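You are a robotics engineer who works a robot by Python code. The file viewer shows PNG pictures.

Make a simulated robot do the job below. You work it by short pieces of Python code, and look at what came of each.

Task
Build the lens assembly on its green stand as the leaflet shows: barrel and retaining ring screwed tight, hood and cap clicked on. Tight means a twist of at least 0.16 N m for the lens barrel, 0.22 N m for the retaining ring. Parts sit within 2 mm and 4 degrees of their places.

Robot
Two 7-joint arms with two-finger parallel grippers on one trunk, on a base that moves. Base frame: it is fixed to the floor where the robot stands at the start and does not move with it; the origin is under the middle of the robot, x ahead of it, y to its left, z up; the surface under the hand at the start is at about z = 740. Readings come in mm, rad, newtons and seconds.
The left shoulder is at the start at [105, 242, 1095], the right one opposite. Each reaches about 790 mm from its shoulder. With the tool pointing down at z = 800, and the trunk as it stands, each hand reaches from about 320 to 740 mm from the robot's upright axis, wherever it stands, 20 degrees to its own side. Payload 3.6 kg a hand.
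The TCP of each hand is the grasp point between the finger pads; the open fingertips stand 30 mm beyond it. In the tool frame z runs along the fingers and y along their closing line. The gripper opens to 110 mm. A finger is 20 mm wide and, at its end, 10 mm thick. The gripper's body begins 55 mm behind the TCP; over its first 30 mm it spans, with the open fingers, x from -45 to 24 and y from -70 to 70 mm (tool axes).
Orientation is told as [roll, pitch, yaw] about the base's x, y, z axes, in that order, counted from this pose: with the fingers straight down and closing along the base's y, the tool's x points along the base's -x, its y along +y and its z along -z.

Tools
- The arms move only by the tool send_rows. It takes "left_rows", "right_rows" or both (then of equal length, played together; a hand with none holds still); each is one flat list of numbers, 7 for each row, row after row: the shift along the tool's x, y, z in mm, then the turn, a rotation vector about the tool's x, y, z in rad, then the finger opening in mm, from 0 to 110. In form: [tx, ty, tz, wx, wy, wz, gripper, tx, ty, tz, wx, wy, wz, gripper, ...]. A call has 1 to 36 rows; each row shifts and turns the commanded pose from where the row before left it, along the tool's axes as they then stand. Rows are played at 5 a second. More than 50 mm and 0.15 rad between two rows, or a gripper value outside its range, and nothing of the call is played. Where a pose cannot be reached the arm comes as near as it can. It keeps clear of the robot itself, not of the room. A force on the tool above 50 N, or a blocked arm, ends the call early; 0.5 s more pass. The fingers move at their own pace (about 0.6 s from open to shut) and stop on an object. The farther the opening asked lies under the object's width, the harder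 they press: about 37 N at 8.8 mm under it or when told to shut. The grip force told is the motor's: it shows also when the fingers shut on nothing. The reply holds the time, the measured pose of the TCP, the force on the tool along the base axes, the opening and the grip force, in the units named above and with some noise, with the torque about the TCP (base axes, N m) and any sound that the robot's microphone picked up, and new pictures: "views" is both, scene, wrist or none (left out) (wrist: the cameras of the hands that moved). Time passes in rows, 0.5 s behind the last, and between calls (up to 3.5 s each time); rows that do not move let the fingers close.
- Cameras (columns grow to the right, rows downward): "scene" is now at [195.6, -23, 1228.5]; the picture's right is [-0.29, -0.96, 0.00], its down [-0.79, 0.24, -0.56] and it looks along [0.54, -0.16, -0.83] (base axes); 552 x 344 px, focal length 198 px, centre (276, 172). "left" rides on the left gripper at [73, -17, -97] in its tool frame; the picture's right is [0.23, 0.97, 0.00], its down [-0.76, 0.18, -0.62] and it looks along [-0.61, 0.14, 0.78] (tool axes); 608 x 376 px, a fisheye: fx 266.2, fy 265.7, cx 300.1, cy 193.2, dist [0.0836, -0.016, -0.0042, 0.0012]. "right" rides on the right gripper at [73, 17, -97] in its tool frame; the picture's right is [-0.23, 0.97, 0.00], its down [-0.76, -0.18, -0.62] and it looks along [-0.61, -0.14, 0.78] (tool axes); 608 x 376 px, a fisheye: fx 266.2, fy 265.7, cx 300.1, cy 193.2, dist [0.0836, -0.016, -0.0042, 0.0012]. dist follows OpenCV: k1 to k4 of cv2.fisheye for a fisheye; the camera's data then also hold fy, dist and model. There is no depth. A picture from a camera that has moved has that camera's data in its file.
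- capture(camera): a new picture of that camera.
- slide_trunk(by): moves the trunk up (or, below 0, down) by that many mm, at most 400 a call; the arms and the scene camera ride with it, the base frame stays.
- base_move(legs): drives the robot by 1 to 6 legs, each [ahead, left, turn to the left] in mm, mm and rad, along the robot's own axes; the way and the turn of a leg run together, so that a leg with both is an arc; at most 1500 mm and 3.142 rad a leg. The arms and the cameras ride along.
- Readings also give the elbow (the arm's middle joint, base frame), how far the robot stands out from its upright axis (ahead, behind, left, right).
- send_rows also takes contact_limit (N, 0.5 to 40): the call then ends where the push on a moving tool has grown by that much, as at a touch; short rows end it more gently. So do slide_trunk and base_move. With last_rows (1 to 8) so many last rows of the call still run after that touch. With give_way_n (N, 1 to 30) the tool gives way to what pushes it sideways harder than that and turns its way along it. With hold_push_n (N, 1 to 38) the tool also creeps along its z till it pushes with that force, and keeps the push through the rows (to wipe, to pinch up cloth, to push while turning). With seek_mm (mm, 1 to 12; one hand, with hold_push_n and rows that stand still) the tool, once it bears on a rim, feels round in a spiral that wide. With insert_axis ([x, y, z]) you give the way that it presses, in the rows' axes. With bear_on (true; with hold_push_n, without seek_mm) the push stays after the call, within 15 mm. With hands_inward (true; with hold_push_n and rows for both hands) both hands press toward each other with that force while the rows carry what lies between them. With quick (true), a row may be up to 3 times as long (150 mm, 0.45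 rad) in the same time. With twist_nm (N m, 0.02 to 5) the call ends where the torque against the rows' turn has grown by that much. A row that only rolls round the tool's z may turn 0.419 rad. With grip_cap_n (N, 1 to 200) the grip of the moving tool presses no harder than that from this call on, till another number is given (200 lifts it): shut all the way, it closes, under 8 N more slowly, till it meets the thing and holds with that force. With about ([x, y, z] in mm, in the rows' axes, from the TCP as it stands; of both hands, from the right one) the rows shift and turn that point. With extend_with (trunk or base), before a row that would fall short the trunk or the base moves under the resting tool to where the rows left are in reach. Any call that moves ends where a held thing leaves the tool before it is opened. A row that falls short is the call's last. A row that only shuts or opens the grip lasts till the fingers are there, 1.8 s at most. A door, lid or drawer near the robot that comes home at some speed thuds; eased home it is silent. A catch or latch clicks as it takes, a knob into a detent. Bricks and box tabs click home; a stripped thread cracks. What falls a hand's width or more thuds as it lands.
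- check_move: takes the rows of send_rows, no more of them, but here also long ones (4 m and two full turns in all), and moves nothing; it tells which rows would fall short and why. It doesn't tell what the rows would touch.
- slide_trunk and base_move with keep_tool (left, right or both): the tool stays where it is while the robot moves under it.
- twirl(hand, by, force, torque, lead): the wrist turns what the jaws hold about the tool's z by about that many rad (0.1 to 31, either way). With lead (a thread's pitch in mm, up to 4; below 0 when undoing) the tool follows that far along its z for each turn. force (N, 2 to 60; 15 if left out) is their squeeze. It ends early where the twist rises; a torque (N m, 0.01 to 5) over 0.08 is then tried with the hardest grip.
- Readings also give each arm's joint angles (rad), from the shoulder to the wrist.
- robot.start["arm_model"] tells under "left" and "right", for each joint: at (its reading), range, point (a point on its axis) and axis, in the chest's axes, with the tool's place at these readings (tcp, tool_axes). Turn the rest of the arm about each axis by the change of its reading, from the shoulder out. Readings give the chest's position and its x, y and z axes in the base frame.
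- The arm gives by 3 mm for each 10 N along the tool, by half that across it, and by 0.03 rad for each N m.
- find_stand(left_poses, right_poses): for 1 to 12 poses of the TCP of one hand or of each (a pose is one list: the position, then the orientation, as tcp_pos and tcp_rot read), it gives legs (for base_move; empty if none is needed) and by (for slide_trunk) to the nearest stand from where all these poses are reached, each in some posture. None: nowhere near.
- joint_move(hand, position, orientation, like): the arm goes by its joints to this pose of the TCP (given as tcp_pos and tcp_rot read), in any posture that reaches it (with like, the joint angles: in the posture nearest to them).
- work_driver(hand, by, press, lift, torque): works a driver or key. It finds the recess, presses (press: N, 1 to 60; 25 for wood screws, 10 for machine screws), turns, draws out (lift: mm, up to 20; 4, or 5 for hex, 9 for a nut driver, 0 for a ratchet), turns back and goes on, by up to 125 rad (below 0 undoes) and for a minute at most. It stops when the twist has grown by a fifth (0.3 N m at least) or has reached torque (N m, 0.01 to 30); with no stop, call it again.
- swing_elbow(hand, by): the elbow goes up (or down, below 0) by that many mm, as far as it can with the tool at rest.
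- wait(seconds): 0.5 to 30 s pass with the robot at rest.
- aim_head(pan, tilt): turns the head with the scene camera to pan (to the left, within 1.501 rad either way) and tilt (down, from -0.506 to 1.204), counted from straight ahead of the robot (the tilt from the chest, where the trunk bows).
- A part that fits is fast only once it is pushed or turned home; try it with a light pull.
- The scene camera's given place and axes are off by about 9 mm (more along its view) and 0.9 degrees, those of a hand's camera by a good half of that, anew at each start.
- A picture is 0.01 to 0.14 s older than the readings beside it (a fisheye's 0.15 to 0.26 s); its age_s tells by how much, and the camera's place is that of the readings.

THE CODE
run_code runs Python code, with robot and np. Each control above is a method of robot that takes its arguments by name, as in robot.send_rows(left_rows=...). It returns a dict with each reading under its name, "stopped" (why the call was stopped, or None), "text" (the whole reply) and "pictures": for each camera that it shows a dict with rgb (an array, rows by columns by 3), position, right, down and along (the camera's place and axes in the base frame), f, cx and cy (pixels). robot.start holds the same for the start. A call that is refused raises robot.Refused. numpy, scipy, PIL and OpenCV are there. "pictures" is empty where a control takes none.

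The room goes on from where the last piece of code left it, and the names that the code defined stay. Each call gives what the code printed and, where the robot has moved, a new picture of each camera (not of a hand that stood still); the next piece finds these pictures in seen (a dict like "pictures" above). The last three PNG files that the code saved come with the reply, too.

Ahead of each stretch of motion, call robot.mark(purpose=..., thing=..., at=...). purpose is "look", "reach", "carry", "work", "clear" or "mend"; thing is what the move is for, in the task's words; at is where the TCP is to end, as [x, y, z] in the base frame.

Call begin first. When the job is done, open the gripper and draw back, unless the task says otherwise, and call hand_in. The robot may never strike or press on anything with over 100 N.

Request:
begin()

```text
The code runs in /workdir/runs/start0.
clock: 0.0
left_tcp_pos: [489.3, 84.3, 1081.1]
left_tcp_rot: [0.0, -0.001, -0.001]
left_force: [0.4, 0.5, 0.8]
left_moment: [0.04, -0.03, 0.0]
left_opening: 110.2
left_grasp_force: 0.1
left_joint angles: [2.279, 0.428, -1.627, 1.651, 2.704, -2.061, 1.93]
left_elbow: [369.5, 348.5, 1229.9]
right_tcp_pos: [416.5, -227.9, 1015.0]
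right_tcp_rot: [0.0, 0.0, 0.001]
right_force: [-0.8, 0.2, -0.4]
right_moment: [-0.02, 0.03, -0.01]
right_opening: 110.0
right_grasp_force: 0.1
right_joint angles: [2.028, 0.979, -1.429, 2.176, -2.058, 2.197, -2.683]
right_elbow: [297.3, -482.2, 1142.0]
trunk travel left (down, up): [-213.0, 550.0]
robot x, y, heading: [0.4, 3.6, 0.001]
stands out: [544.0, 270.0, 406.0, 550.0]
chest position: [85.9, -0.3, 1098.9]
chest axes: [[0.9715, 0.0, -0.237], [0.0, 1.0, 0.0001], [0.237, -0.0001, 0.9715]]
head pan, tilt: [-0.295, 0.972]
at 0 s; pictures: scene, right, left
```

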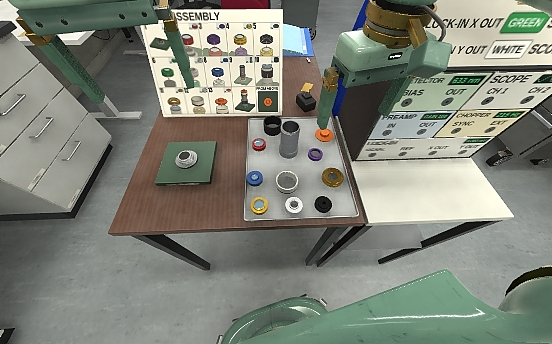

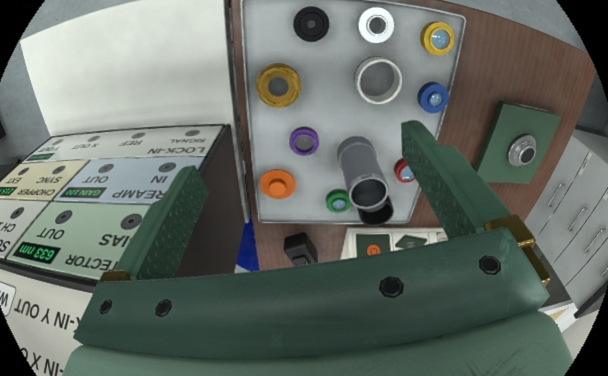

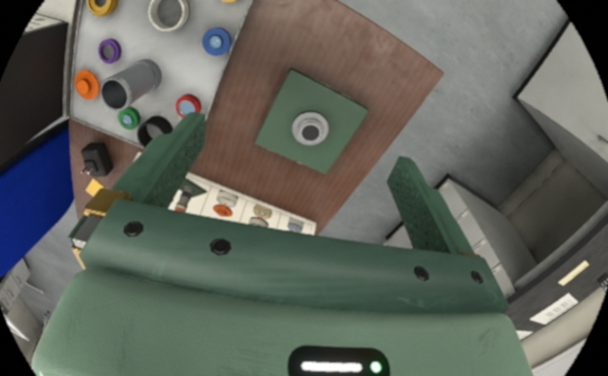

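```python
from PIL import Image
import cv2
print(robot.start.keys())
P=robot.start['pictures']
for k,v in P.items():
    print(k,{a:(b if a!='rgb' else b.shape) for a,b in v.items()})
def crop(pic,box,s,name):
    im=Image.fromarray(pic['rgb'] if isinstance(pic,dict) else pic).crop(box)
    im=im.resize((int(im.width*s),int(im.height*s)),Image.LANCZOS); im.save(name)
crop(P['scene'],(135,0,295,125),7,'a.png')
crop(P['scene'],(140,105,370,230),5,'b.png')
print(robot.start['arm_model'])
```

```text
dict_keys(['stopped', 'text', 'clock', 'left_tcp_pos', 'left_tcp_rot', 'left_force', 'left_moment', 'left_opening', 'left_grasp_force', 'left_joint angles', 'left_elbow', 'right_tcp_pos', 'right_tcp_rot', 'right_force', 'right_moment', 'right_opening', 'right_grasp_force', 'right_joint angles', 'right_elbow', 'trunk travel left (down, up)', 'robot x, y, heading', 'stands out', 'chest position', 'chest axes', 'head pan, tilt', 'pictures', 'arm_model'])
scene {'position': array([ 195.6,  -23. , 1228.5]), 'right': array([-2.904e-01, -9.569e-01,  1.000e-04]), 'down': array([-0.7907,  0.2399, -0.5632]), 'along': array([ 0.5389, -0.1636, -0.8263]), 'f': 198.4, 'cx': 276.0, 'cy': 172.0, 'age_s': 0.037, 'rgb': (344, 552, 3)}
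right {'position': array([ 343.4, -210.4, 1111.2]), 'right': array([0.2273, 0.9739, 0.001 ]), 'down': array([ 0.7621, -0.1784,  0.6224]), 'along': array([ 0.6063, -0.1407, -0.7826]), 'f': 266.2, 'cx': 300.1, 'cy': 193.2, 'fy': 265.7, 'dist': array([ 0.0836, -0.016 , -0.0042,  0.0012]), 'model': 'fisheye', 'age_s': 0.217, 'rgb': (376, 608, 3)}
left {'position': array([ 416.7,   66.1, 1176. ]), 'right': array([-2.290e-01,  9.734e-01, -8.000e-04]), 'down': array([0.7613, 0.1795, 0.6229]), 'along': array([ 0.6066,  0.142 , -0.7822]), 'f': 266.2, 'cx': 300.1, 'cy': 193.2, 'fy': 265.7, 'dist': array([ 0.0836, -0.016 , -0.0042,  0.0012]), 'model': 'fisheye', 'age_s': 0.187, 'rgb': (376, 608, 3)}
{'left': {'at': [2.27923, 0.42761, -1.62665, 1.65161, 2.70334, -2.06158, 1.93103], 'range': [[-1.15192, 2.96706], [-0.40143, 2.56563], [-2.56563, 2.56563], [0.03491, 2.51327], [-2.86234, 2.86234], [-2.86234, 2.86234], [-3.00197, 3.00197]], 'point': [[19.3, 173.8, 0.1], [19.3, 241.8, 0.1], [83.9, 280.6, 55.6], [245.0, 344.7, 191.6], [292.9, 268.1, 225.8], [350.5, 84.2, 260.8], [363.6, 84.2, 207.4]], 'axis': [[0.0, -1.0, 0.0001], [-0.6511, 0.0001, 0.759], [-0.6907, -0.4147, -0.5924], [0.6325, 0.0507, -0.7729], [-0.2938, 0.939, -0.1787], [-0.9062, 0.3049, 0.2929], [-0.2378, 0.0006, 0.9713]], 'slides': [False, False, False, False, False, False, False], 'tcp': [395.7, 84.1, 76.3], 'tool_axes': [[-0.9713, -0.0009, -0.2378], [-0.0007, 1.0, -0.0008], [0.2378, -0.0006, -0.9713]]}, 'right': {'at': [2.02755, 0.97896, -1.43012, 2.1773, -2.05827, 2.19772, -2.68222], 'range': [[-1.15192, 2.96706], [-0.40143, 2.56563], [-2.56563, 2.56563], [0.03491, 2.51327], [-2.86234, 2.86234], [-2.86234, 2.86234], [-3.00197, 3.00197]], 'point': [[19.3, -173.6, 0.2], [19.3, -241.6, 0.2], [66.1, -319.3, 23.2], [195.1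, -484.4, 91.3], [243.2, -409.7, 129.4], [296.0, -228.2, 180.5], [309.0, -228.2, 127.1]], 'axis': [[0.0, -1.0, 0.0001], [0.4416, -0.0001, -0.8972], [0.5006, -0.8299, 0.2465], [-0.5417, -0.0782, 0.8369], [0.2696, 0.9269, 0.261], [-0.2546, 0.7761, -0.5769], [0.2369, 0.0, -0.9715]], 'slides': [False, False, False, False, False, False, False], 'tcp': [341.0, -228.2, -4.1], 'tool_axes': [[-0.9715, 0.0, -0.2369], [0.0, 1.0, -0.0001], [0.2369, 0.0, -0.9715]]}}
at 0 s; pictures: a.png, b.png
```

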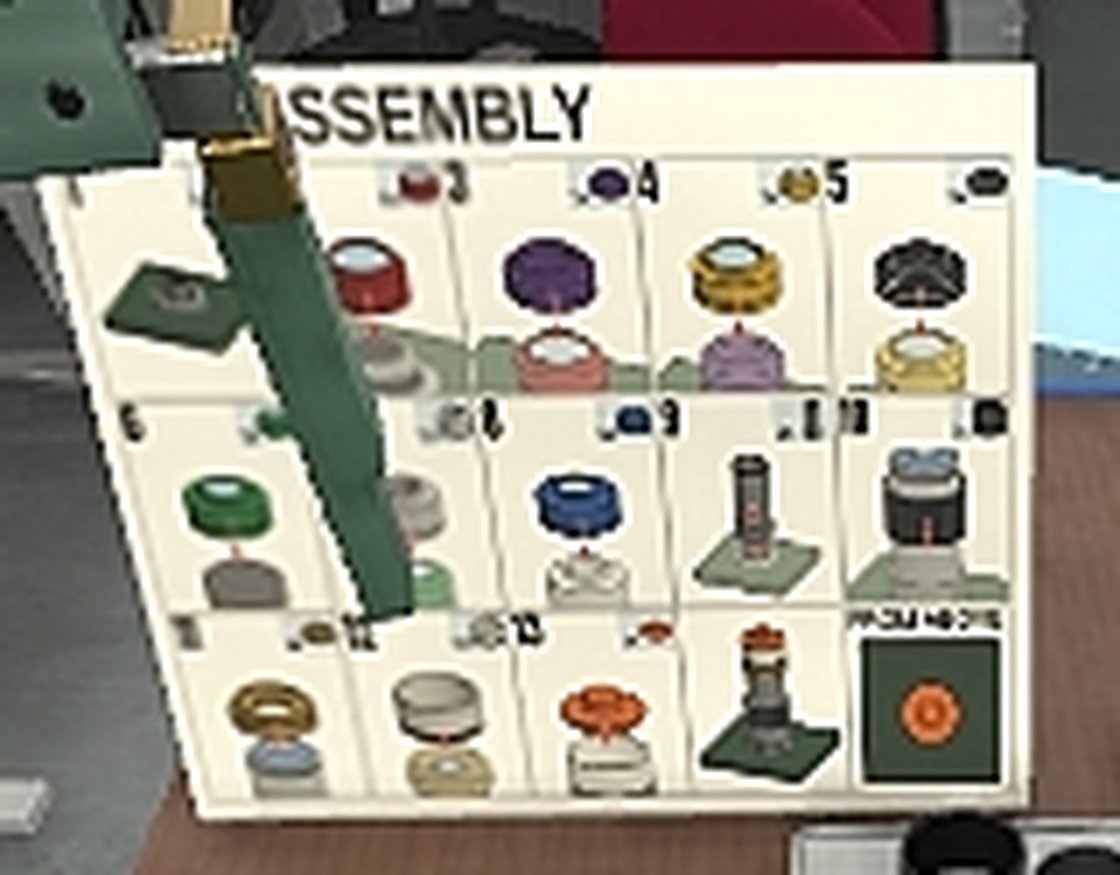

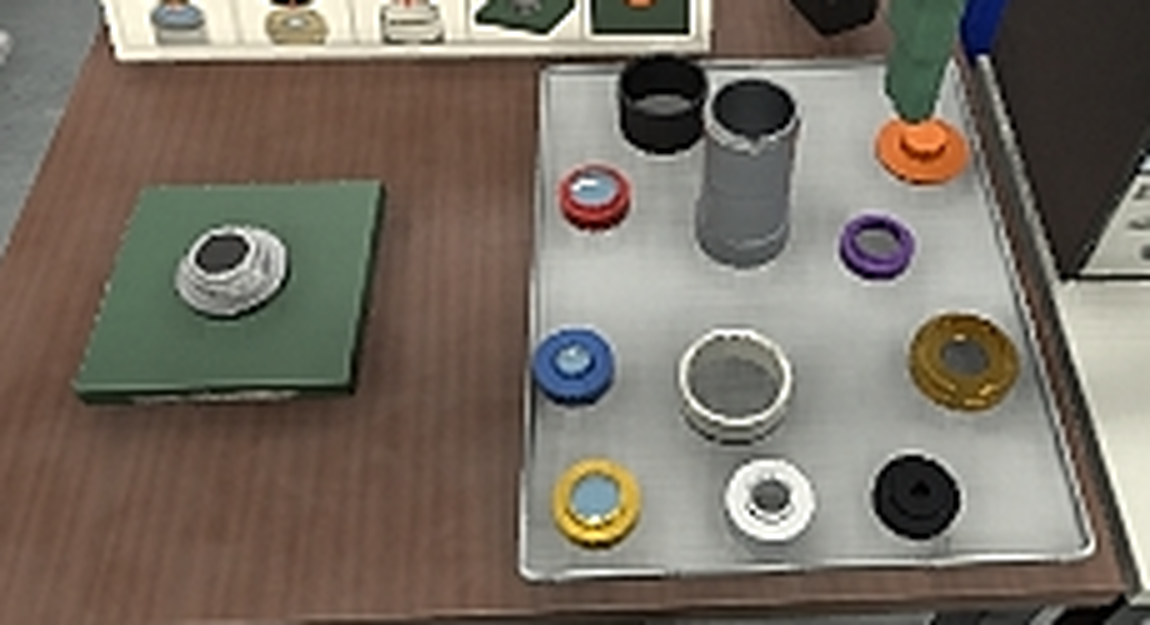

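```python
from scipy.spatial.transform import Rotation as Rot
from scipy.optimize import least_squares
np.set_printoptions(precision=3,suppress=True)
def cap(cam,n=1):
    ims=[];pos=[]
    for i in range(n):
        r=robot.capture(camera=cam); p=r['pictures'][cam]; ims.append(p['rgb'].astype(float)); pos.append(p['position'])
    p=dict(p); p['rgb']=np.clip(np.mean(ims,0)+.5,0,255).astype(np.uint8); p['ims']=ims; p['position']=np.mean(pos,0); p['r']=r
    return p
def camR(p): return np.array([p['right'],p['down'],p['along']],float)
def proj(p,X):
    X=np.atleast_2d(np.array(X,float)); c=(X-p['position'])@camR(p).T
    if p.get('model')=='fisheye':
        r=np.hypot(c[:,0],c[:,1]); th=np.arctan2(r,c[:,2]); k=p['dist']
        td=th*(1+k[0]*th**2+k[1]*th**4+k[2]*th**6+k[3]*th**8); s=td/np.maximum(r,1e-9)
        return np.c_[p['cx']+p['f']*c[:,0]*s,p['cy']+p['fy']*c[:,1]*s]
    return np.c_[p['cx']+p['f']*c[:,0]/c[:,2],p['cy']+p['f']*c[:,1]/c[:,2]]
def ray(p,u,v):
    if p.get('model')=='fisheye':
        x=(u-p['cx'])/p['f'];y=(v-p['cy'])/p['fy'];td=np.hypot(x,y);k=p['dist'];th=td
        for i in range(20):
            th-= (th*(1+k[0]*th**2+k[1]*th**4+k[2]*th**6+k[3]*th**8)-td)/(1+3*k[0]*th**2+5*k[1]*th**4+7*k[2]*th**6+9*k[3]*th**8)
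        d=np.array([np.sin(th)*x/max(td,1e-9),np.sin(th)*y/max(td,1e-9),np.cos(th)])
    else:
        d=np.array([(u-p['cx'])/p['f'],(v-p['cy'])/p['f'],1])
    d=d@camR(p); return d/np.linalg.norm(d)
def onz(p,u,v,z):
    d=ray(p,u,v); return p['position']+d*(z-p['position'][2])/d[2]
def tri(obs):
    A=np.zeros((3,3));b=np.zeros(3)
    for p,u,v in obs:
        d=ray(p,u,v);M=np.eye(3)-np.outer(d,d);A+=M;b+=M@p['position']
    X=np.linalg.solve(A,b)
    return X,[np.round(proj(p,X)[0]-[u,v],1) for p,u,v in obs]
S0=cap('scene',6);R0=cap('right',6);L0=cap('left',6)
print(S0['r']['text'])
print(np.std(S0['ims'],0).mean(),np.std(R0['ims'],0).mean())
crop(S0,(135,0,295,125),7,'a.png')
crop(R0,(230,0,580,270),4,'b.png')
crop(L0,(50,0,400,250),4,'c.png')
```

```text
taken
0.7241680245363602 2.8666620155481564
at 0 s; pictures: a.png, b.png, c.png
```

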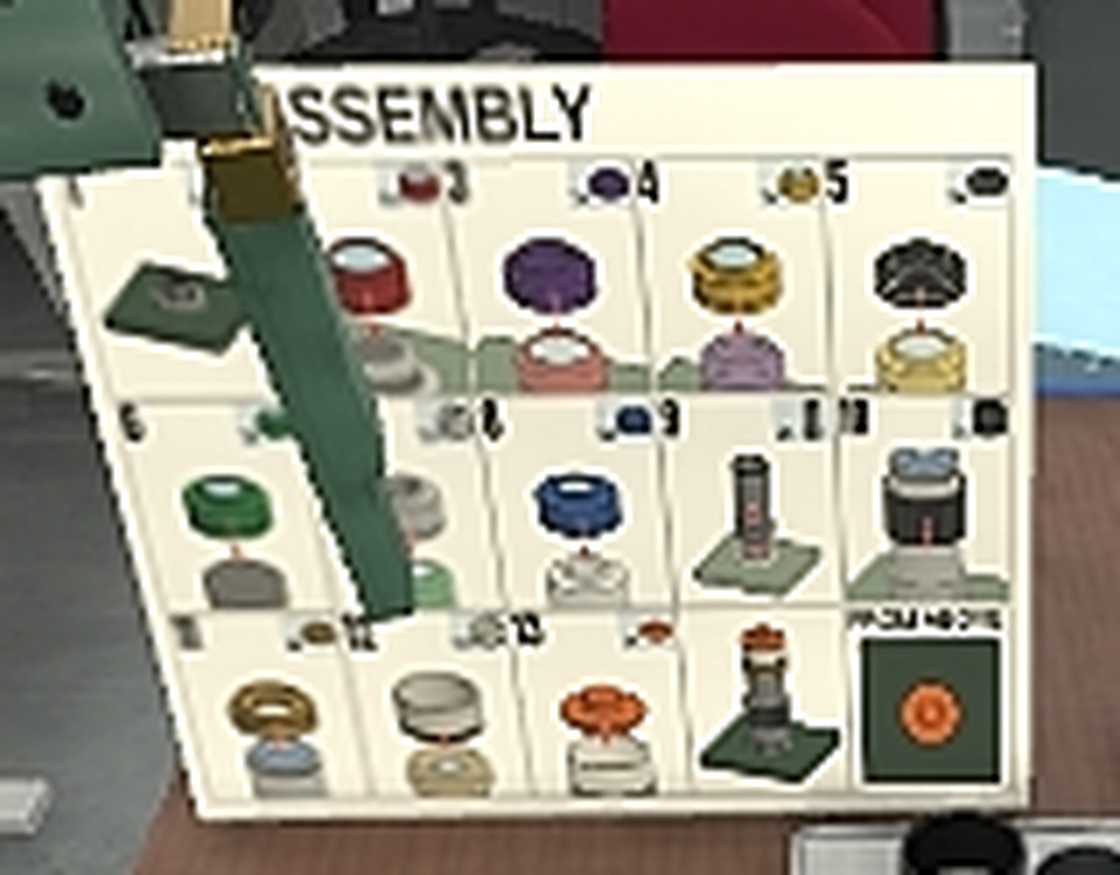

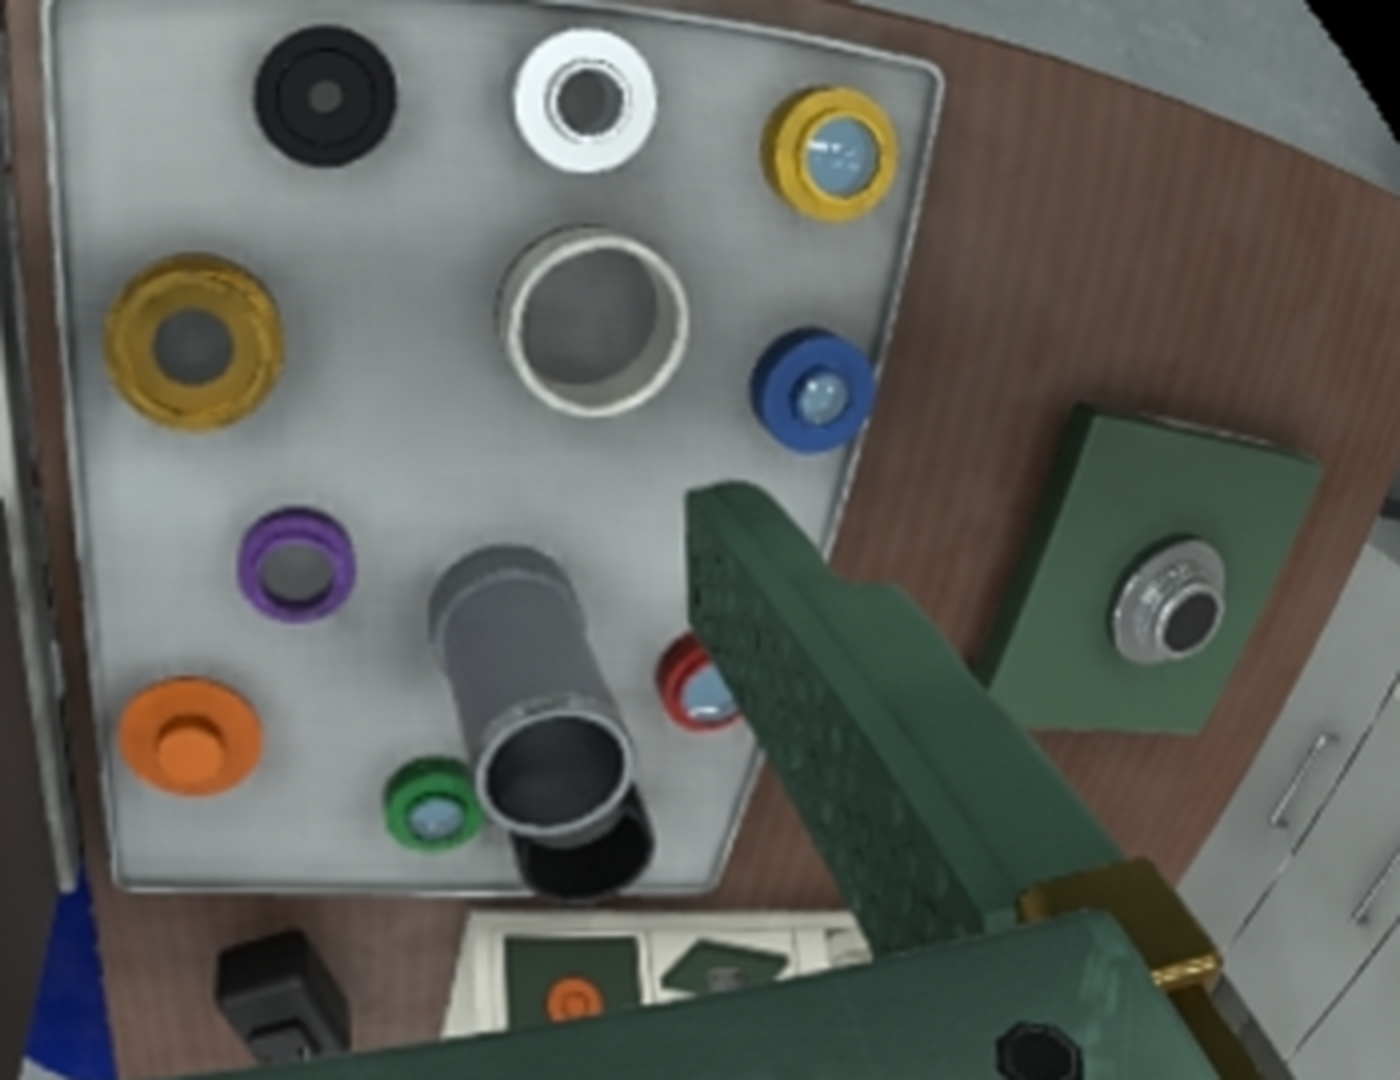

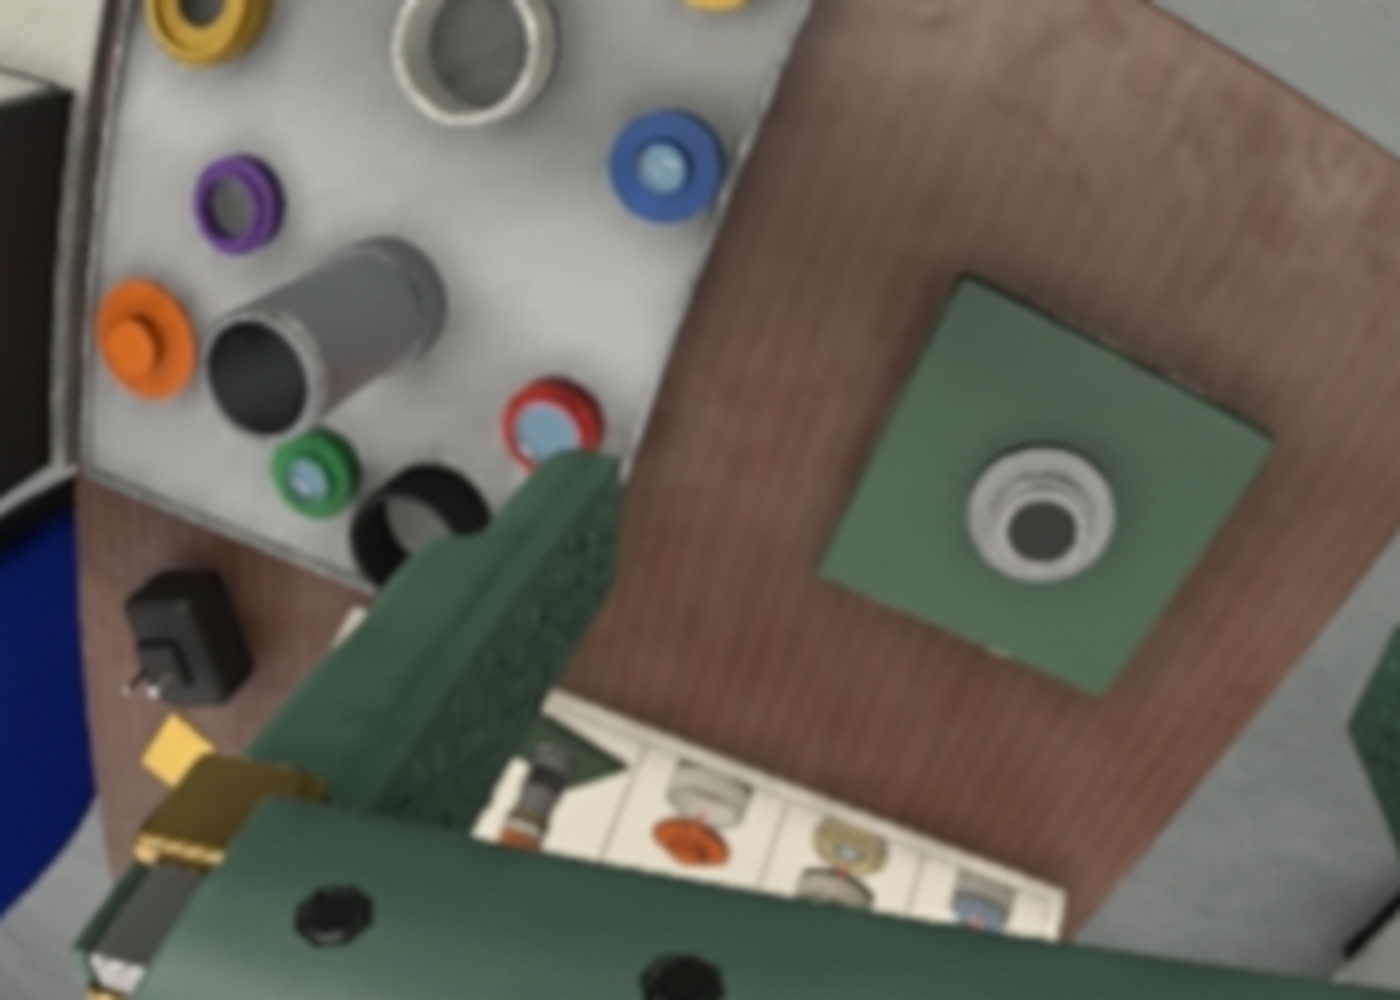

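```python
s=lambda u,v:(S0,140+u/5,105+v/5); r_=lambda u,v:(R0,230+u/4,v/4); l_=lambda u,v:(L0,50+u/4,v/4)
obs0={'mount':[s(222,254),r_(1189,622),l_(1042,531)],
'blue':[s(572,358),r_(820,398),l_(661,167)],
'red':[s(592,186),r_(710,692),l_(546,434)],
'purple':[s(879,239),r_(296,570),l_(231,205)],
'orange':[s(923,134),r_(191,752),l_(131,346)],
'barrel':[s(754,108),r_(553,772),l_(258,377)],
'green':[r_(435,818),l_(306,479)],
'hood':[s(735,376),r_(597,324),l_(463,45)],
'yellow':[s(595,494),r_(840,157)],
'white':[s(770,493),r_(589,102)],
'black':[s(918,490),r_(325,97)],
'gold':[s(966,355),r_(194,347)],
'st_nl':[s(76,384),r_(1322,466),l_(1273,443)],
'st_nr':[s(353,387),r_(1094,413),l_(964,276)],
'st_fl':[s(143,186),r_(1198,733),l_(1103,696)],
'st_fr':[s(382,181),l_(819,572)],
'leaf_l':[s(115,58),l_(1064,890)],
'leaf_r':[s(712,48),r_(472,913),l_(358,608)],
'tray_nl':[s(522,577),r_(940,66)],
'tray_fl':[s(542,66),r_(715,890)],
}
for k,o in obs0.items(): print(k,*tri(o))
for k in ['left','right']:
    print(k, robot.start[k+'_tcp_pos'],robot.start[k+'_tcp_rot'])
print(S0['r'].keys())
```

```text
mount [593.917 119.43  799.192] [array([0., 2.]), array([1.8, 0.1]), array([-2.9,  2.7])]
blue [489.572 -49.538 771.034] [array([-0.4,  2.3]), array([1.8, 0.8]), array([-3.7,  2.3])]
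red [607.588 -90.681 769.981] [array([-0.2,  2.6]), array([1.9, 0.2]), array([-3.9,  3.5])]
purple [ 523.427 -244.613  762.714] [array([-1. ,  2.6]), array([1. , 0.6]), array([-4.3,  2.5])]
orange [ 589.56  -302.792  770.443] [array([-0.8,  2.6]), array([1.1, 0.2]), array([-3.9,  2.9])]
barrel [ 562.403 -172.26   853.108] [array([-1.3,  2.8]), array([ 0.7, -0.2]), array([-5. ,  3.5])]
green [ 648.946 -211.44   760.779] [array([ 0.6, -2.7]), array([-1.4,  2.2])]
hood [ 450.989 -129.408  774.798] [array([-0.7,  2.3]), array([1.4, 1.4]), array([-3.7,  1.6])]
yellow [407.049 -45.539 778.504] [array([0.8, 1. ]), array([1.5, 2.1])]
white [ 380.144 -126.743  785.877] [array([0.8, 0.7]), array([1.5, 1.6])]
black [ 365.544 -200.548  774.945] [array([0.7, 0.4]), array([1.2, 1. ])]
gold [ 429.983 -256.904  779.136] [array([0.4, 0.3]), array([0.8, 0.7])]
st_nl [540.736 200.711 782.17 ] [array([0.4, 2.5]), array([2.3, 1.4]), array([-2.7,  2. ])]
st_nr [507.95   68.082 771.798] [array([-1.1,  1.6]), array([0.9, 0.3]), array([-3.5,  1.3])]
st_fl [677.522 168.992 780.309] [array([0.1, 2.4]), array([1.9, 0.1]), array([-3.2,  3. ])]
st_fr [632.381  33.937 793.321] [array([-1.8,  1.5]), array([-4.1,  1.1])]
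leaf_l [751.264 170.399 825.341] [array([-1.4,  0.6]), array([-2.3,  0.3])]
leaf_r [ 724.965 -202.669  754.452] [array([-1.3,  2.7]), array([ 0.5, -0.4]), array([-4.6,  3.4])]
tray_nl [381.108  -1.58  766.284] [array([0.7, 0.9]), array([1.3, 1.7])]
tray_fl [726.249 -87.513 772.969] [array([0.4, 1.2]), array([0.6, 2.1])]
left [489.3, 84.3, 1081.1] [0.0, -0.001, -0.001]
right [416.5, -227.9, 1015.0] [0.0, 0.0, 0.001]
dict_keys(['stopped', 'text', 'taken', 'pictures'])
at 0 s; pictures: none, as the robot has not moved
```

```python
def adj(p,e):
    q=dict(p); R=camR(p)
    q['position']=np.array(p['position'])+np.array(e[:3])@R
    R2=Rot.from_rotvec(e[3:6]).as_matrix().T@R
    q['right'],q['down'],q['along']=R2
    return q
names=list(obs0); X0=np.array([tri(obs0[k])[0] for k in names])
cid={id(S0):0,id(R0):1,id(L0):2}
def res(x):
    E=x[:18].reshape(3,6);X=x[18:].reshape(-1,3);C=[adj(c,e) for c,e in zip([S0,R0,L0],E)]
    r=[]
    for k,Xk in zip(names,X):
        for p,u,v in obs0[k]: r+=list((proj(C[cid[id(p)]],Xk)[0]-[u,v])/0.4)
    r+=list(E[0]/[5,5,8,.009,.009,.009])+list(E[1]/[3,3,4,.005,.005,.005])+list(E[2]/[3,3,4,.005,.005,.005])
    g=dict(zip(names,X))
    r+=[(g[a][2]-g['st_nl'][2])/.3 for a in ['st_nr','st_fl','st_fr']]+[(g['leaf_l'][2]-g['leaf_r'][2])/.5,(g['tray_nl'][2]-g['tray_fl'][2])/1]
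    return np.array(r)
o=least_squares(res,np.r_[np.zeros(18),X0.ravel()],x_scale='jac')
E0=o.x[:18].reshape(3,6);print(E0,o.cost)
G=dict(zip(names,o.x[18:].reshape(-1,3)))
for k in G: print(k,G[k].round(1))
S0a,R0a,L0a=[adj(c,e) for c,e in zip([S0,R0,L0],E0)]
for n,(u,v,z) in {'cab1':(75,218,0),'cab2':(113,146,0),'cab3':(0,218,0),'tabl':(108,234,740),'tabr':(367,222,740),'leg':(208,269,0),'leg2':(310,264,0),'box':(352,160,740),'box2':(470,156,740)}.items(): print(n,onz(S0a,u,v,z))
print(proj(S0a,R0['position']),proj(S0a,[416.5,-227.9,1015]))
crop(S0,(290,0,480,150),6,'a.png')
crop(R0,(0,0,608,376),2.4,'b.png')
crop(S0,(0,0,552,344),2.6,'c.png')
```

```text
[[-0.834  2.968  2.512 -0.014  0.001 -0.009]
 [ 1.018 -1.888  4.646  0.003 -0.004 -0.003]
 [-1.454  2.448 -5.88  -0.005 -0.003 -0.   ]] 25.157193641951554
mount [600.4 123.9 782.3]
blue [489.5 -51.3 761.1]
red [609.8 -93.1 759.3]
purple [ 522.2 -246.9  757.7]
orange [ 588.3 -304.9  766.3]
barrel [ 561.6 -174.   848.6]
green [ 647.6 -214.1  763.1]
hood [ 449.5 -131.9  768.4]
yellow [406.5 -43.2 762. ]
white [ 379.4 -126.4  769.6]
black [ 364.9 -202.4  757.4]
gold [ 432.7 -261.   758.6]
st_nl [547.3 211.5 758.9]
st_nr [509.9  69.9 758.8]
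st_fl [689.6 177.6 758.9]
st_fr [653.1  34.4 758.9]
leaf_l [834.7 199.6 745.6]
leaf_r [ 728.  -204.9  745.6]
tray_nl [379.8   1.6 750.4]
tray_fl [737.3 -84.7 750.5]
cab1 [ 991.304 1070.864    0.   ]
cab2 [1577.413  928.835    0.   ]
cab3 [1125.051 1525.617    0.   ]
tabl [442.94  324.667 740.   ]
tabr [ 292.271 -292.866  740.   ]
leg [453.112 289.678   0.   ]
leg2 [ 315.425 -266.485    0.   ]
box [ 478.196 -351.569  740.   ]
box2 [ 388.918 -713.358  740.   ]
[[410.323  74.09 ]] [[357.275 104.868]]
at 0 s; pictures: a.png, b.png, c.png
```

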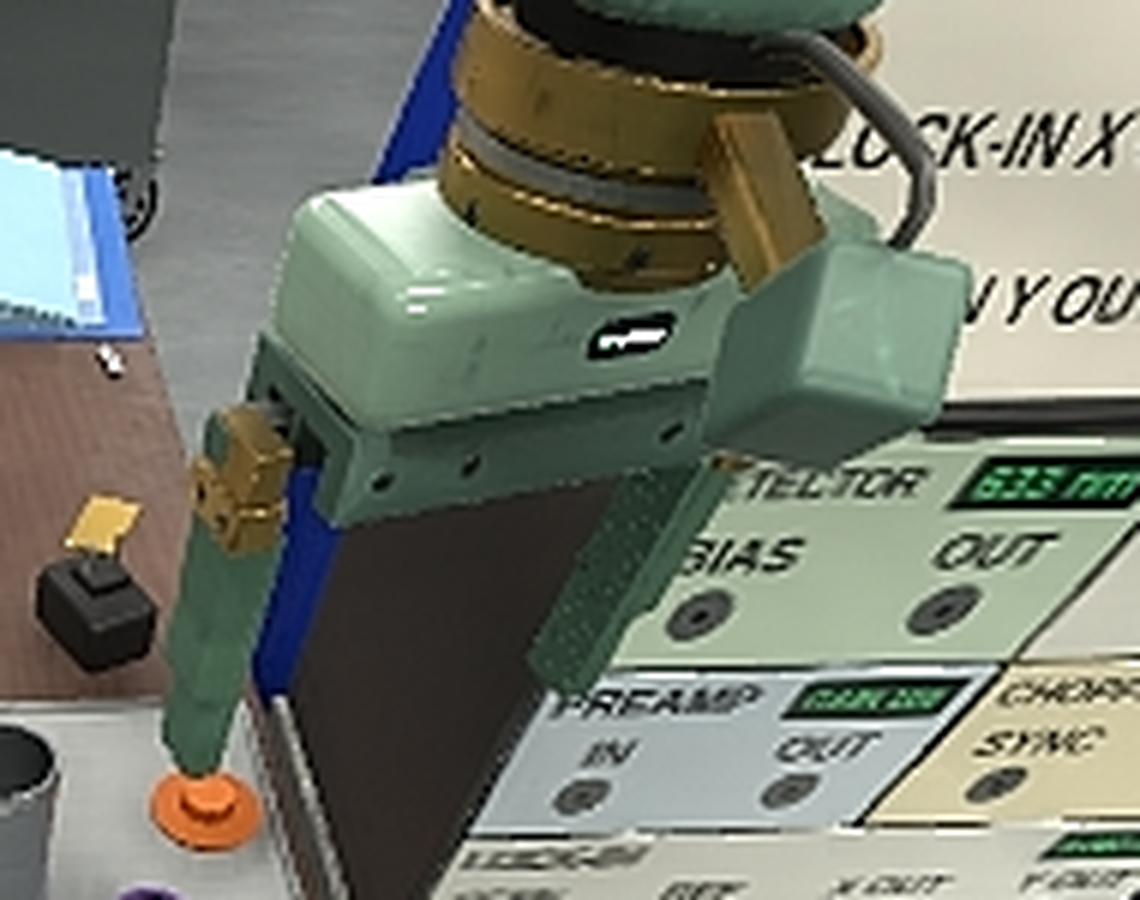

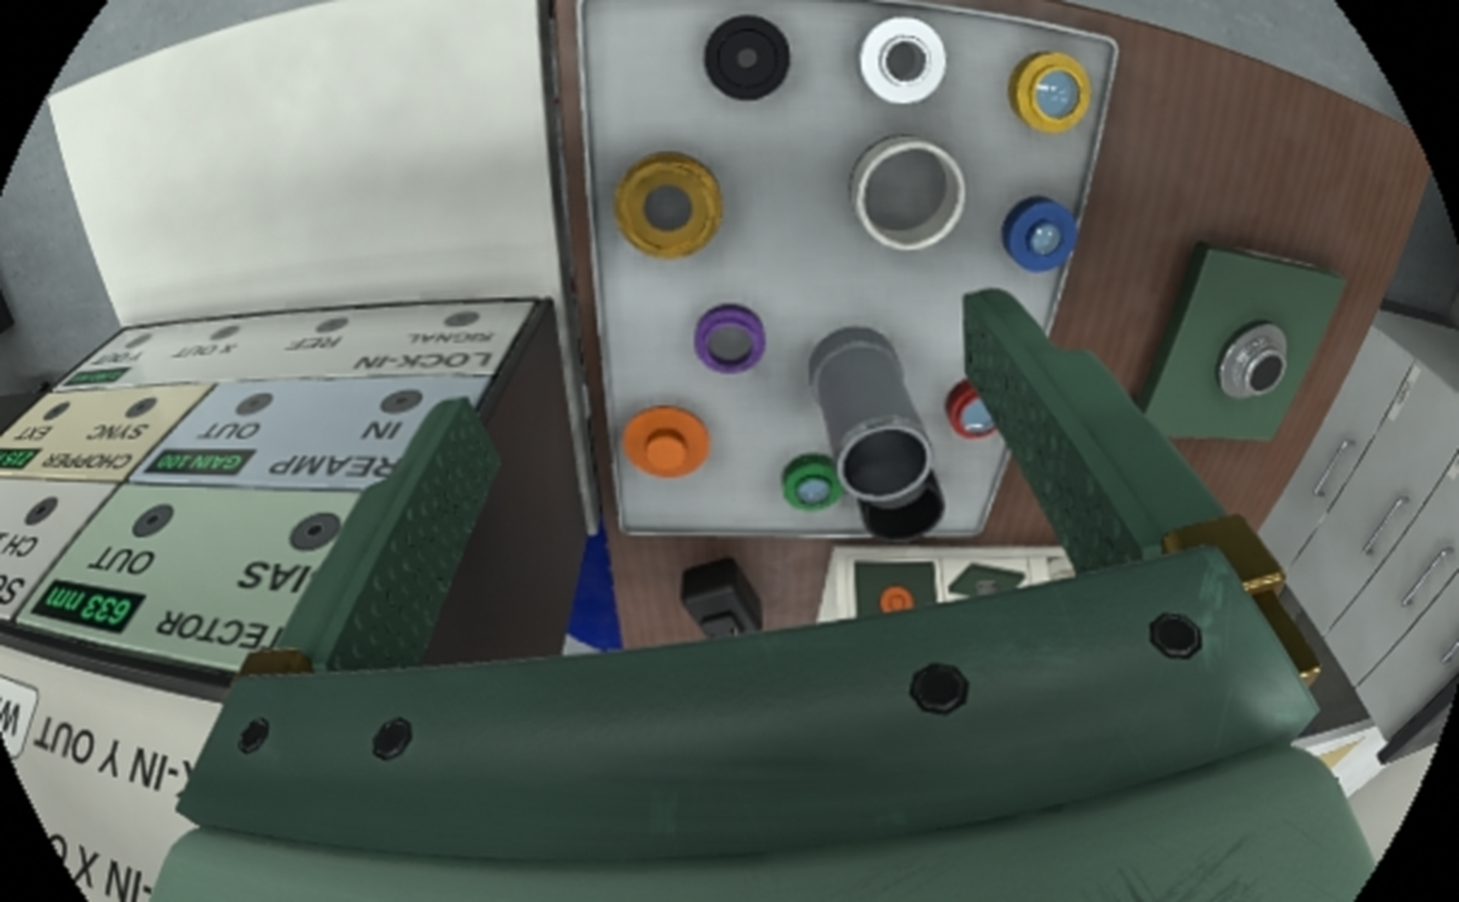

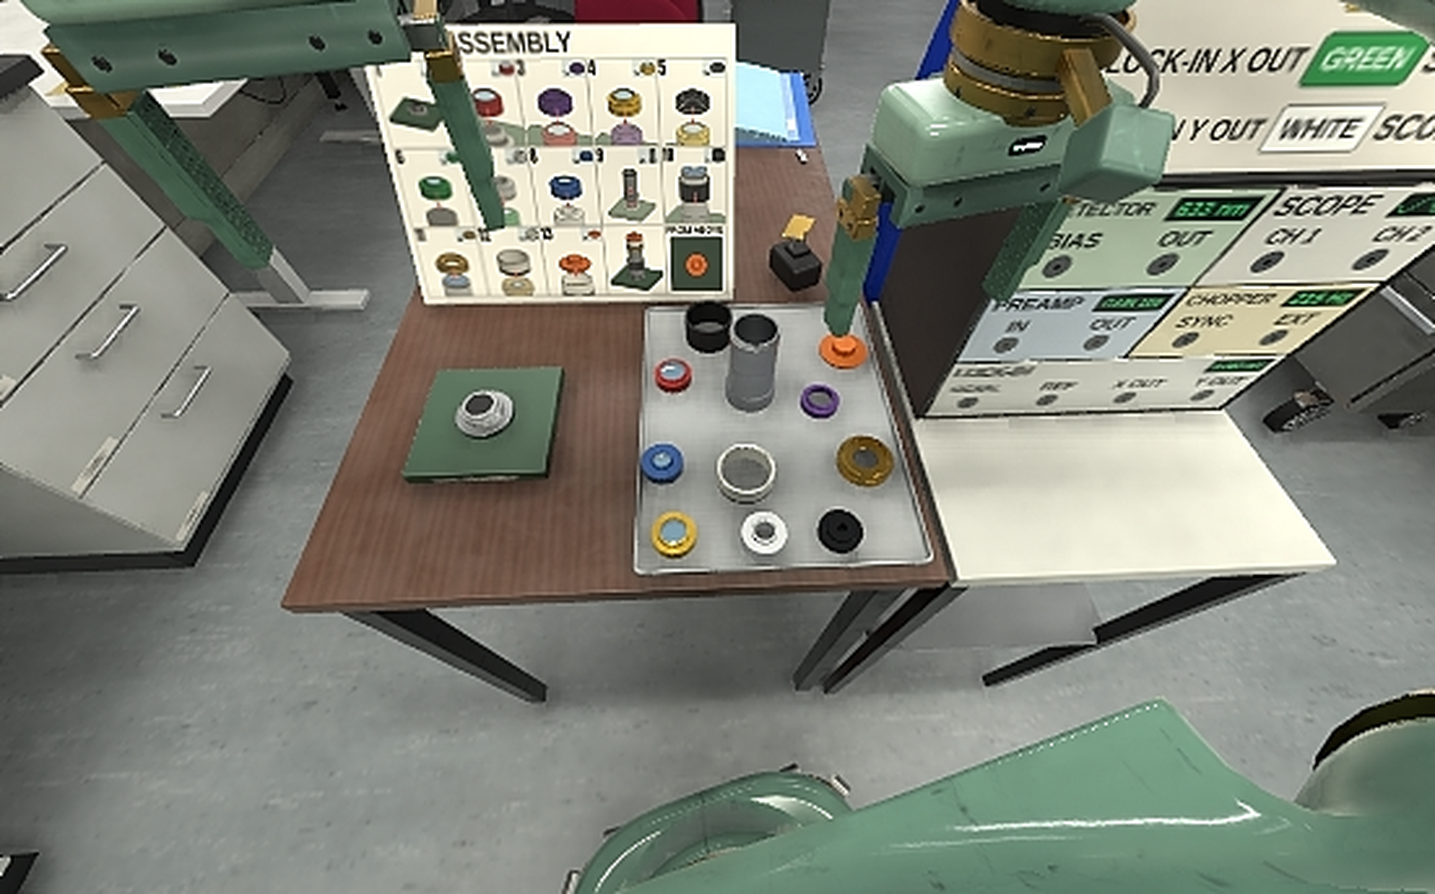

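```python
AM=robot.start['arm_model']
R_DOWN=np.diag([-1.,1,-1])
def Rtool(rpy): return Rot.from_euler('xyz',rpy).as_matrix()@R_DOWN
def fk(q,hand='right'):
    m=AM[hand];R=np.eye(3);t=np.zeros(3);pts=[]
    for qi,a0,p,ax in zip(q,m['at'],m['point'],m['axis']):
        p=np.array(p);ax=np.array(ax)/np.linalg.norm(ax);pts.append(R@p+t)
        Ri=Rot.from_rotvec(ax*(qi-a0)).as_matrix(); t=t+R@(p-Ri@p); R=R@Ri
    return R@np.array(m['tcp'])+t,R@np.array(m['tool_axes']).T,pts
def ik(pos,yaw,cp,cR,q0,elz=None,hand='right'):
    Rt=Rtool([0,0,yaw])
    def f(q):
        p,R,pts=fk(q,hand)
        r=np.r_[cp+cR@p-pos,300*Rot.from_matrix(Rt.T@cR@R).as_rotvec(),0.5*(q-q0)]
        if elz is not None: r=np.r_[r,0.1*((cp+cR@pts[3])[2]-elz)]
        return r
    o=least_squares(f,q0); return o.x,np.linalg.norm(o.fun[:6]),cp+cR@fk(o.x,hand)[2][3]
cR=np.array(robot.start['chest axes']).T; cp0=np.array(robot.start['chest position'])
q0=np.array(AM['right']['at'])
for base in [(40,230)]:
  for k,z in [('mount',800),('mount',930),('red',775),('purple',775),('yellow',775),('black',775),('green',775),('orange',775)]:
    for elz in (1050,1140):
        q,e,el=ik(np.r_[G[k][:2],z],-1.0,cp0+[*base,0],cR,q0,elz)
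        print(k,z,q.round(2),round(e,1),el.round())
poses=[[*G[k][:2],z,0,0,y] for k,z,y in [('mount',800,-1),('mount',960,-1),('red',775,-1),('purple',775,-1.3),('yellow',775,-1),('black',775,-1),('green',775,-1),('orange',775,-1.8),('white',775,-1)]]
print(robot.find_stand(right_poses=[list(map(float,p)) for p in poses])['text'])
# hand geometry as seen by its camera
Rt=Rtool(robot.start['right_tcp_rot']);tp=np.array(robot.start['right_tcp_pos'])
def tool_hit(p,u,v,ax,val):
    o=Rt.T@(p['position']-tp);d=Rt.T@ray(p,u,v);return o+d*(val-o[ax])/d[ax]
for u,v,ax,val in [(963,296,1,55),(966,372,1,55),(1075,572,1,55),(1140,560,1,55),(466,398,1,-55),(500,460,1,-55),(420,662,1,-55),(325,670,1,-55),(1213,545,2,-55),(240,676,2,-55)]:
    print((u,v),tool_hit(R0,u/2.4,v/2.4,ax,val).round(1))
```

```text
mount 800 [ 1.67  0.41 -1.7   1.46 -2.17  1.64 -1.57] 0.0 [ 439. -109. 1050.]
mount 800 [ 2.02  0.27 -2.25  1.46 -1.57  1.17 -1.44] 0.0 [ 449.  -72. 1140.]
mount 930 [ 1.63  0.39 -1.22  1.52 -2.62  2.32 -1.93] 0.0 [ 440. -107. 1050.]
mount 930 [ 1.98  0.42 -1.74  1.52 -1.97  1.79 -1.63] 0.0 [ 437. -114. 1140.]
red 775 [ 1.63  0.85 -1.71  1.44 -2.1   1.52 -1.97] 0.0 [ 368. -227. 1050.]
red 775 [ 2.07  0.66 -2.49  1.44 -1.46  1.03 -1.87] 0.0 [ 399. -189. 1139.]
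purple 775 [ 1.39  1.29 -1.45  1.58 -2.14  1.53 -2.28] 0.0 [ 251. -303. 1050.]
purple 775 [ 2.27  1.1  -2.68  1.58 -1.6   1.05 -2.14] 0.0 [ 294. -284. 1139.]
yellow 775 [ 1.54  1.18 -1.78  2.32 -2.43  1.56 -1.4 ] 0.0 [ 282. -290. 1050.]
yellow 775 [ 2.18  0.97 -2.54  2.32 -2.2   1.12 -1.09] 0.0 [ 329. -261. 1140.]
black 775 [ 2.33  1.78 -2.51  2.22 -2.38  1.55 -2.06] 0.0 [ 115. -321. 1050.]
black 775 [ 0.27  1.77 -0.67  2.22 -2.12  1.11 -1.78] 0.0 [ 166. -321. 1139.]
green 775 [ 1.63  0.84 -1.73  0.98 -1.94  1.5  -2.44] 0.0 [ 371. -224. 1050.]
green 775 [ 2.06  0.47 -3.04  0.98 -0.54  0.98 -2.65] 0.1 [ 423. -150. 1136.]
orange 775 [ 1.56  1.07 -1.63  1.06 -1.98  1.51 -2.59] 0.0 [ 314. -272. 1050.]
orange 775 [ 2.12  0.77 -2.94  1.06 -0.83  0.98 -2.69] 0.0 [ 371. -224. 1138.]
legs: [[75.0, 150.0, 0.0]]
by: 0.0
(963, 296) [12.4 55.  23.1]
(966, 372) [-5.8 55.  22.2]
(1075, 572) [ -6.4  55.  -36.5]
(1140, 560) [ 11.8  55.  -50.6]
(466, 398) [ 14.  -55.   20.9]
(500, 460) [ -4.6 -55.   21.2]
(420, 662) [ -4.4 -55.  -36.9]
(325, 670) [ 14.4 -55.  -51.6]
(1213, 545) [ 17.2  61.2 -55. ]
(240, 676) [ 18.2 -68.4 -55. ]
at 0 s; pictures: scene
```

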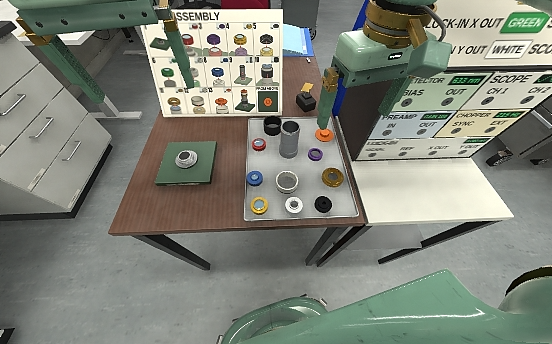

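```python
robot.mark(purpose='reach',thing='red lens (standing place for tray and green stand)',at=[466,2,1015])
r=robot.base_move(legs=[[50,230,0]])
print(r['text'])
last=r
S1=cap('scene',4);R1=cap('right',8);L1=cap('left',6)
R1['tcp']=np.array(r['right_tcp_pos']);R1['rot']=np.array(r['right_tcp_rot'])
R0['tcp']=np.array(robot.start['right_tcp_pos']);R0['rot']=np.array(robot.start['right_tcp_rot'])
for p in (R0,R1): print(Rtool(p['rot']).T@(p['position']-p['tcp']), camR(p)@Rtool(p['rot']))
crop(S1,(200,0,400,130),7,'a.png')
```

```text
clock: 2.0
left_tcp_pos: [539.9, 311.3, 1079.4]
left_tcp_rot: [-0.002, -0.001, -0.003]
left_force: [0.2, 0.8, 0.0]
left_moment: [-0.02, -0.01, -0.02]
left_opening: 110.2
left_grasp_force: 0.0
left_joint angles: [2.279, 0.428, -1.627, 1.651, 2.704, -2.061, 1.93]
left_elbow: [419.8, 575.3, 1228.1]
right_tcp_pos: [466.6, 0.4, 1014.0]
right_tcp_rot: [0.0, 0.002, -0.001]
right_force: [0.5, -0.7, -0.1]
right_moment: [0.02, 0.01, -0.01]
right_opening: 110.0
right_grasp_force: 0.0
right_joint angles: [2.028, 0.979, -1.429, 2.176, -2.058, 2.197, -2.683]
right_elbow: [344.6, -254.6, 1142.0]
trunk travel left (down, up): [-213.0, 550.0]
robot x, y, heading: [52.7, 226.3, -0.003]
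stands out: [545.0, 301.0, 407.0, 549.0]
chest position: [136.8, 228.2, 1100.4]
chest axes: [[0.9715, -0.0026, -0.2372], [0.0025, 1.0, -0.0007], [0.2372, 0.0001, 0.9715]]
head pan, tilt: [-0.295, 0.972]
[ 73.082  17.573 -96.2  ] [[-0.228  0.974 -0.001]
 [-0.762 -0.179 -0.622]
 [-0.606 -0.141  0.783]]
[ 73.71   17.226 -96.353] [[-0.227  0.974  0.002]
 [-0.761 -0.177 -0.624]
 [-0.608 -0.143  0.781]]
at 2 s; pictures: scene, right, left, a.png
```

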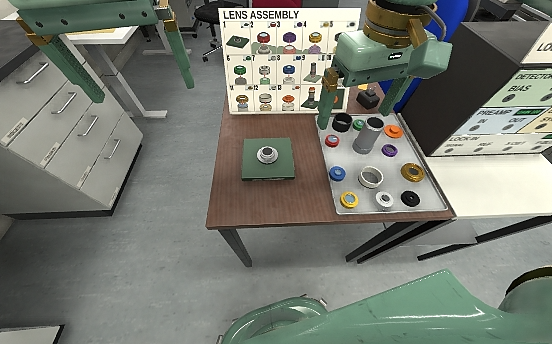

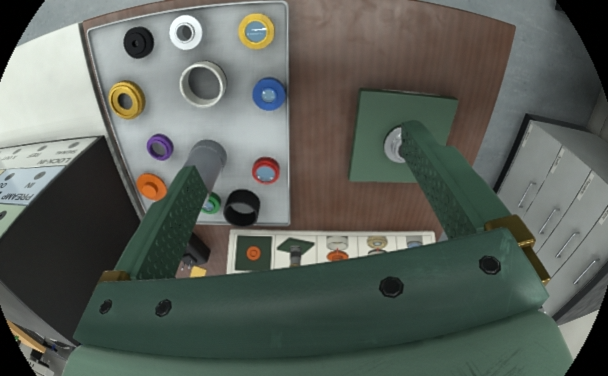

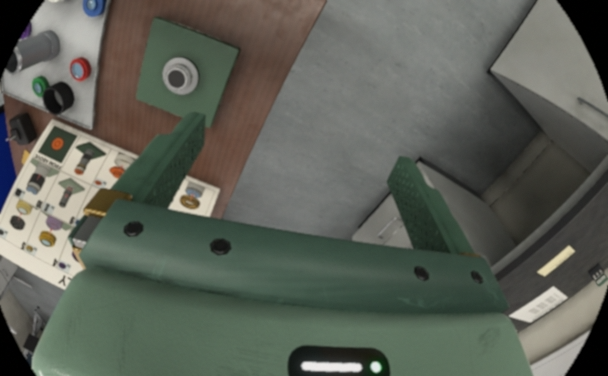

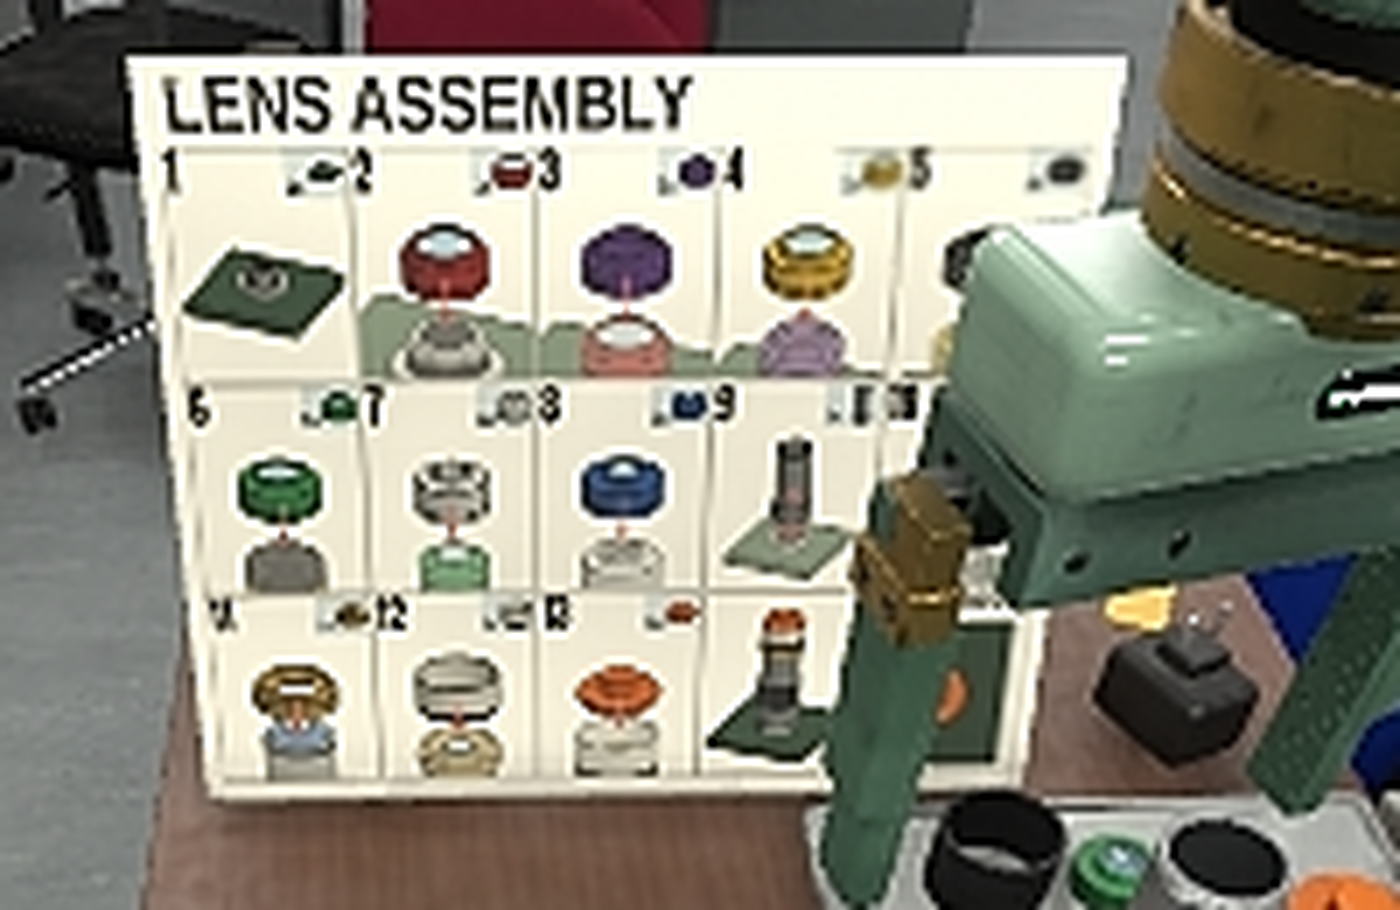

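```python
for i in range(3):
    p=robot.capture(camera='right')['pictures']['right'];print(p['position'],p['right']*1000,p['along']*1000)
print(seen['right']['position'],seen['right']['along']*1000)
crop(R1,(85,0,305,240),6,'a.png')
crop(S1,(230,105,460,225),6,'b.png')
crop(R1,(220,0,520,280),4,'c.png')
```

```text
[ 393.1   17.7 1110.5] [228.2 973.6  -2.1] [ 605.9 -143.6 -782.5]
[ 393.1   17.7 1110.5] [228.2 973.6  -2.1] [ 605.9 -143.6 -782.5]
[ 393.1   17.7 1110.5] [228.2 973.6  -2.1] [ 605.9 -143.6 -782.5]
[ 393.1   17.7 1110.5] [ 605.9 -143.6 -782.5]
at 2 s; pictures: a.png, b.png, c.png
```

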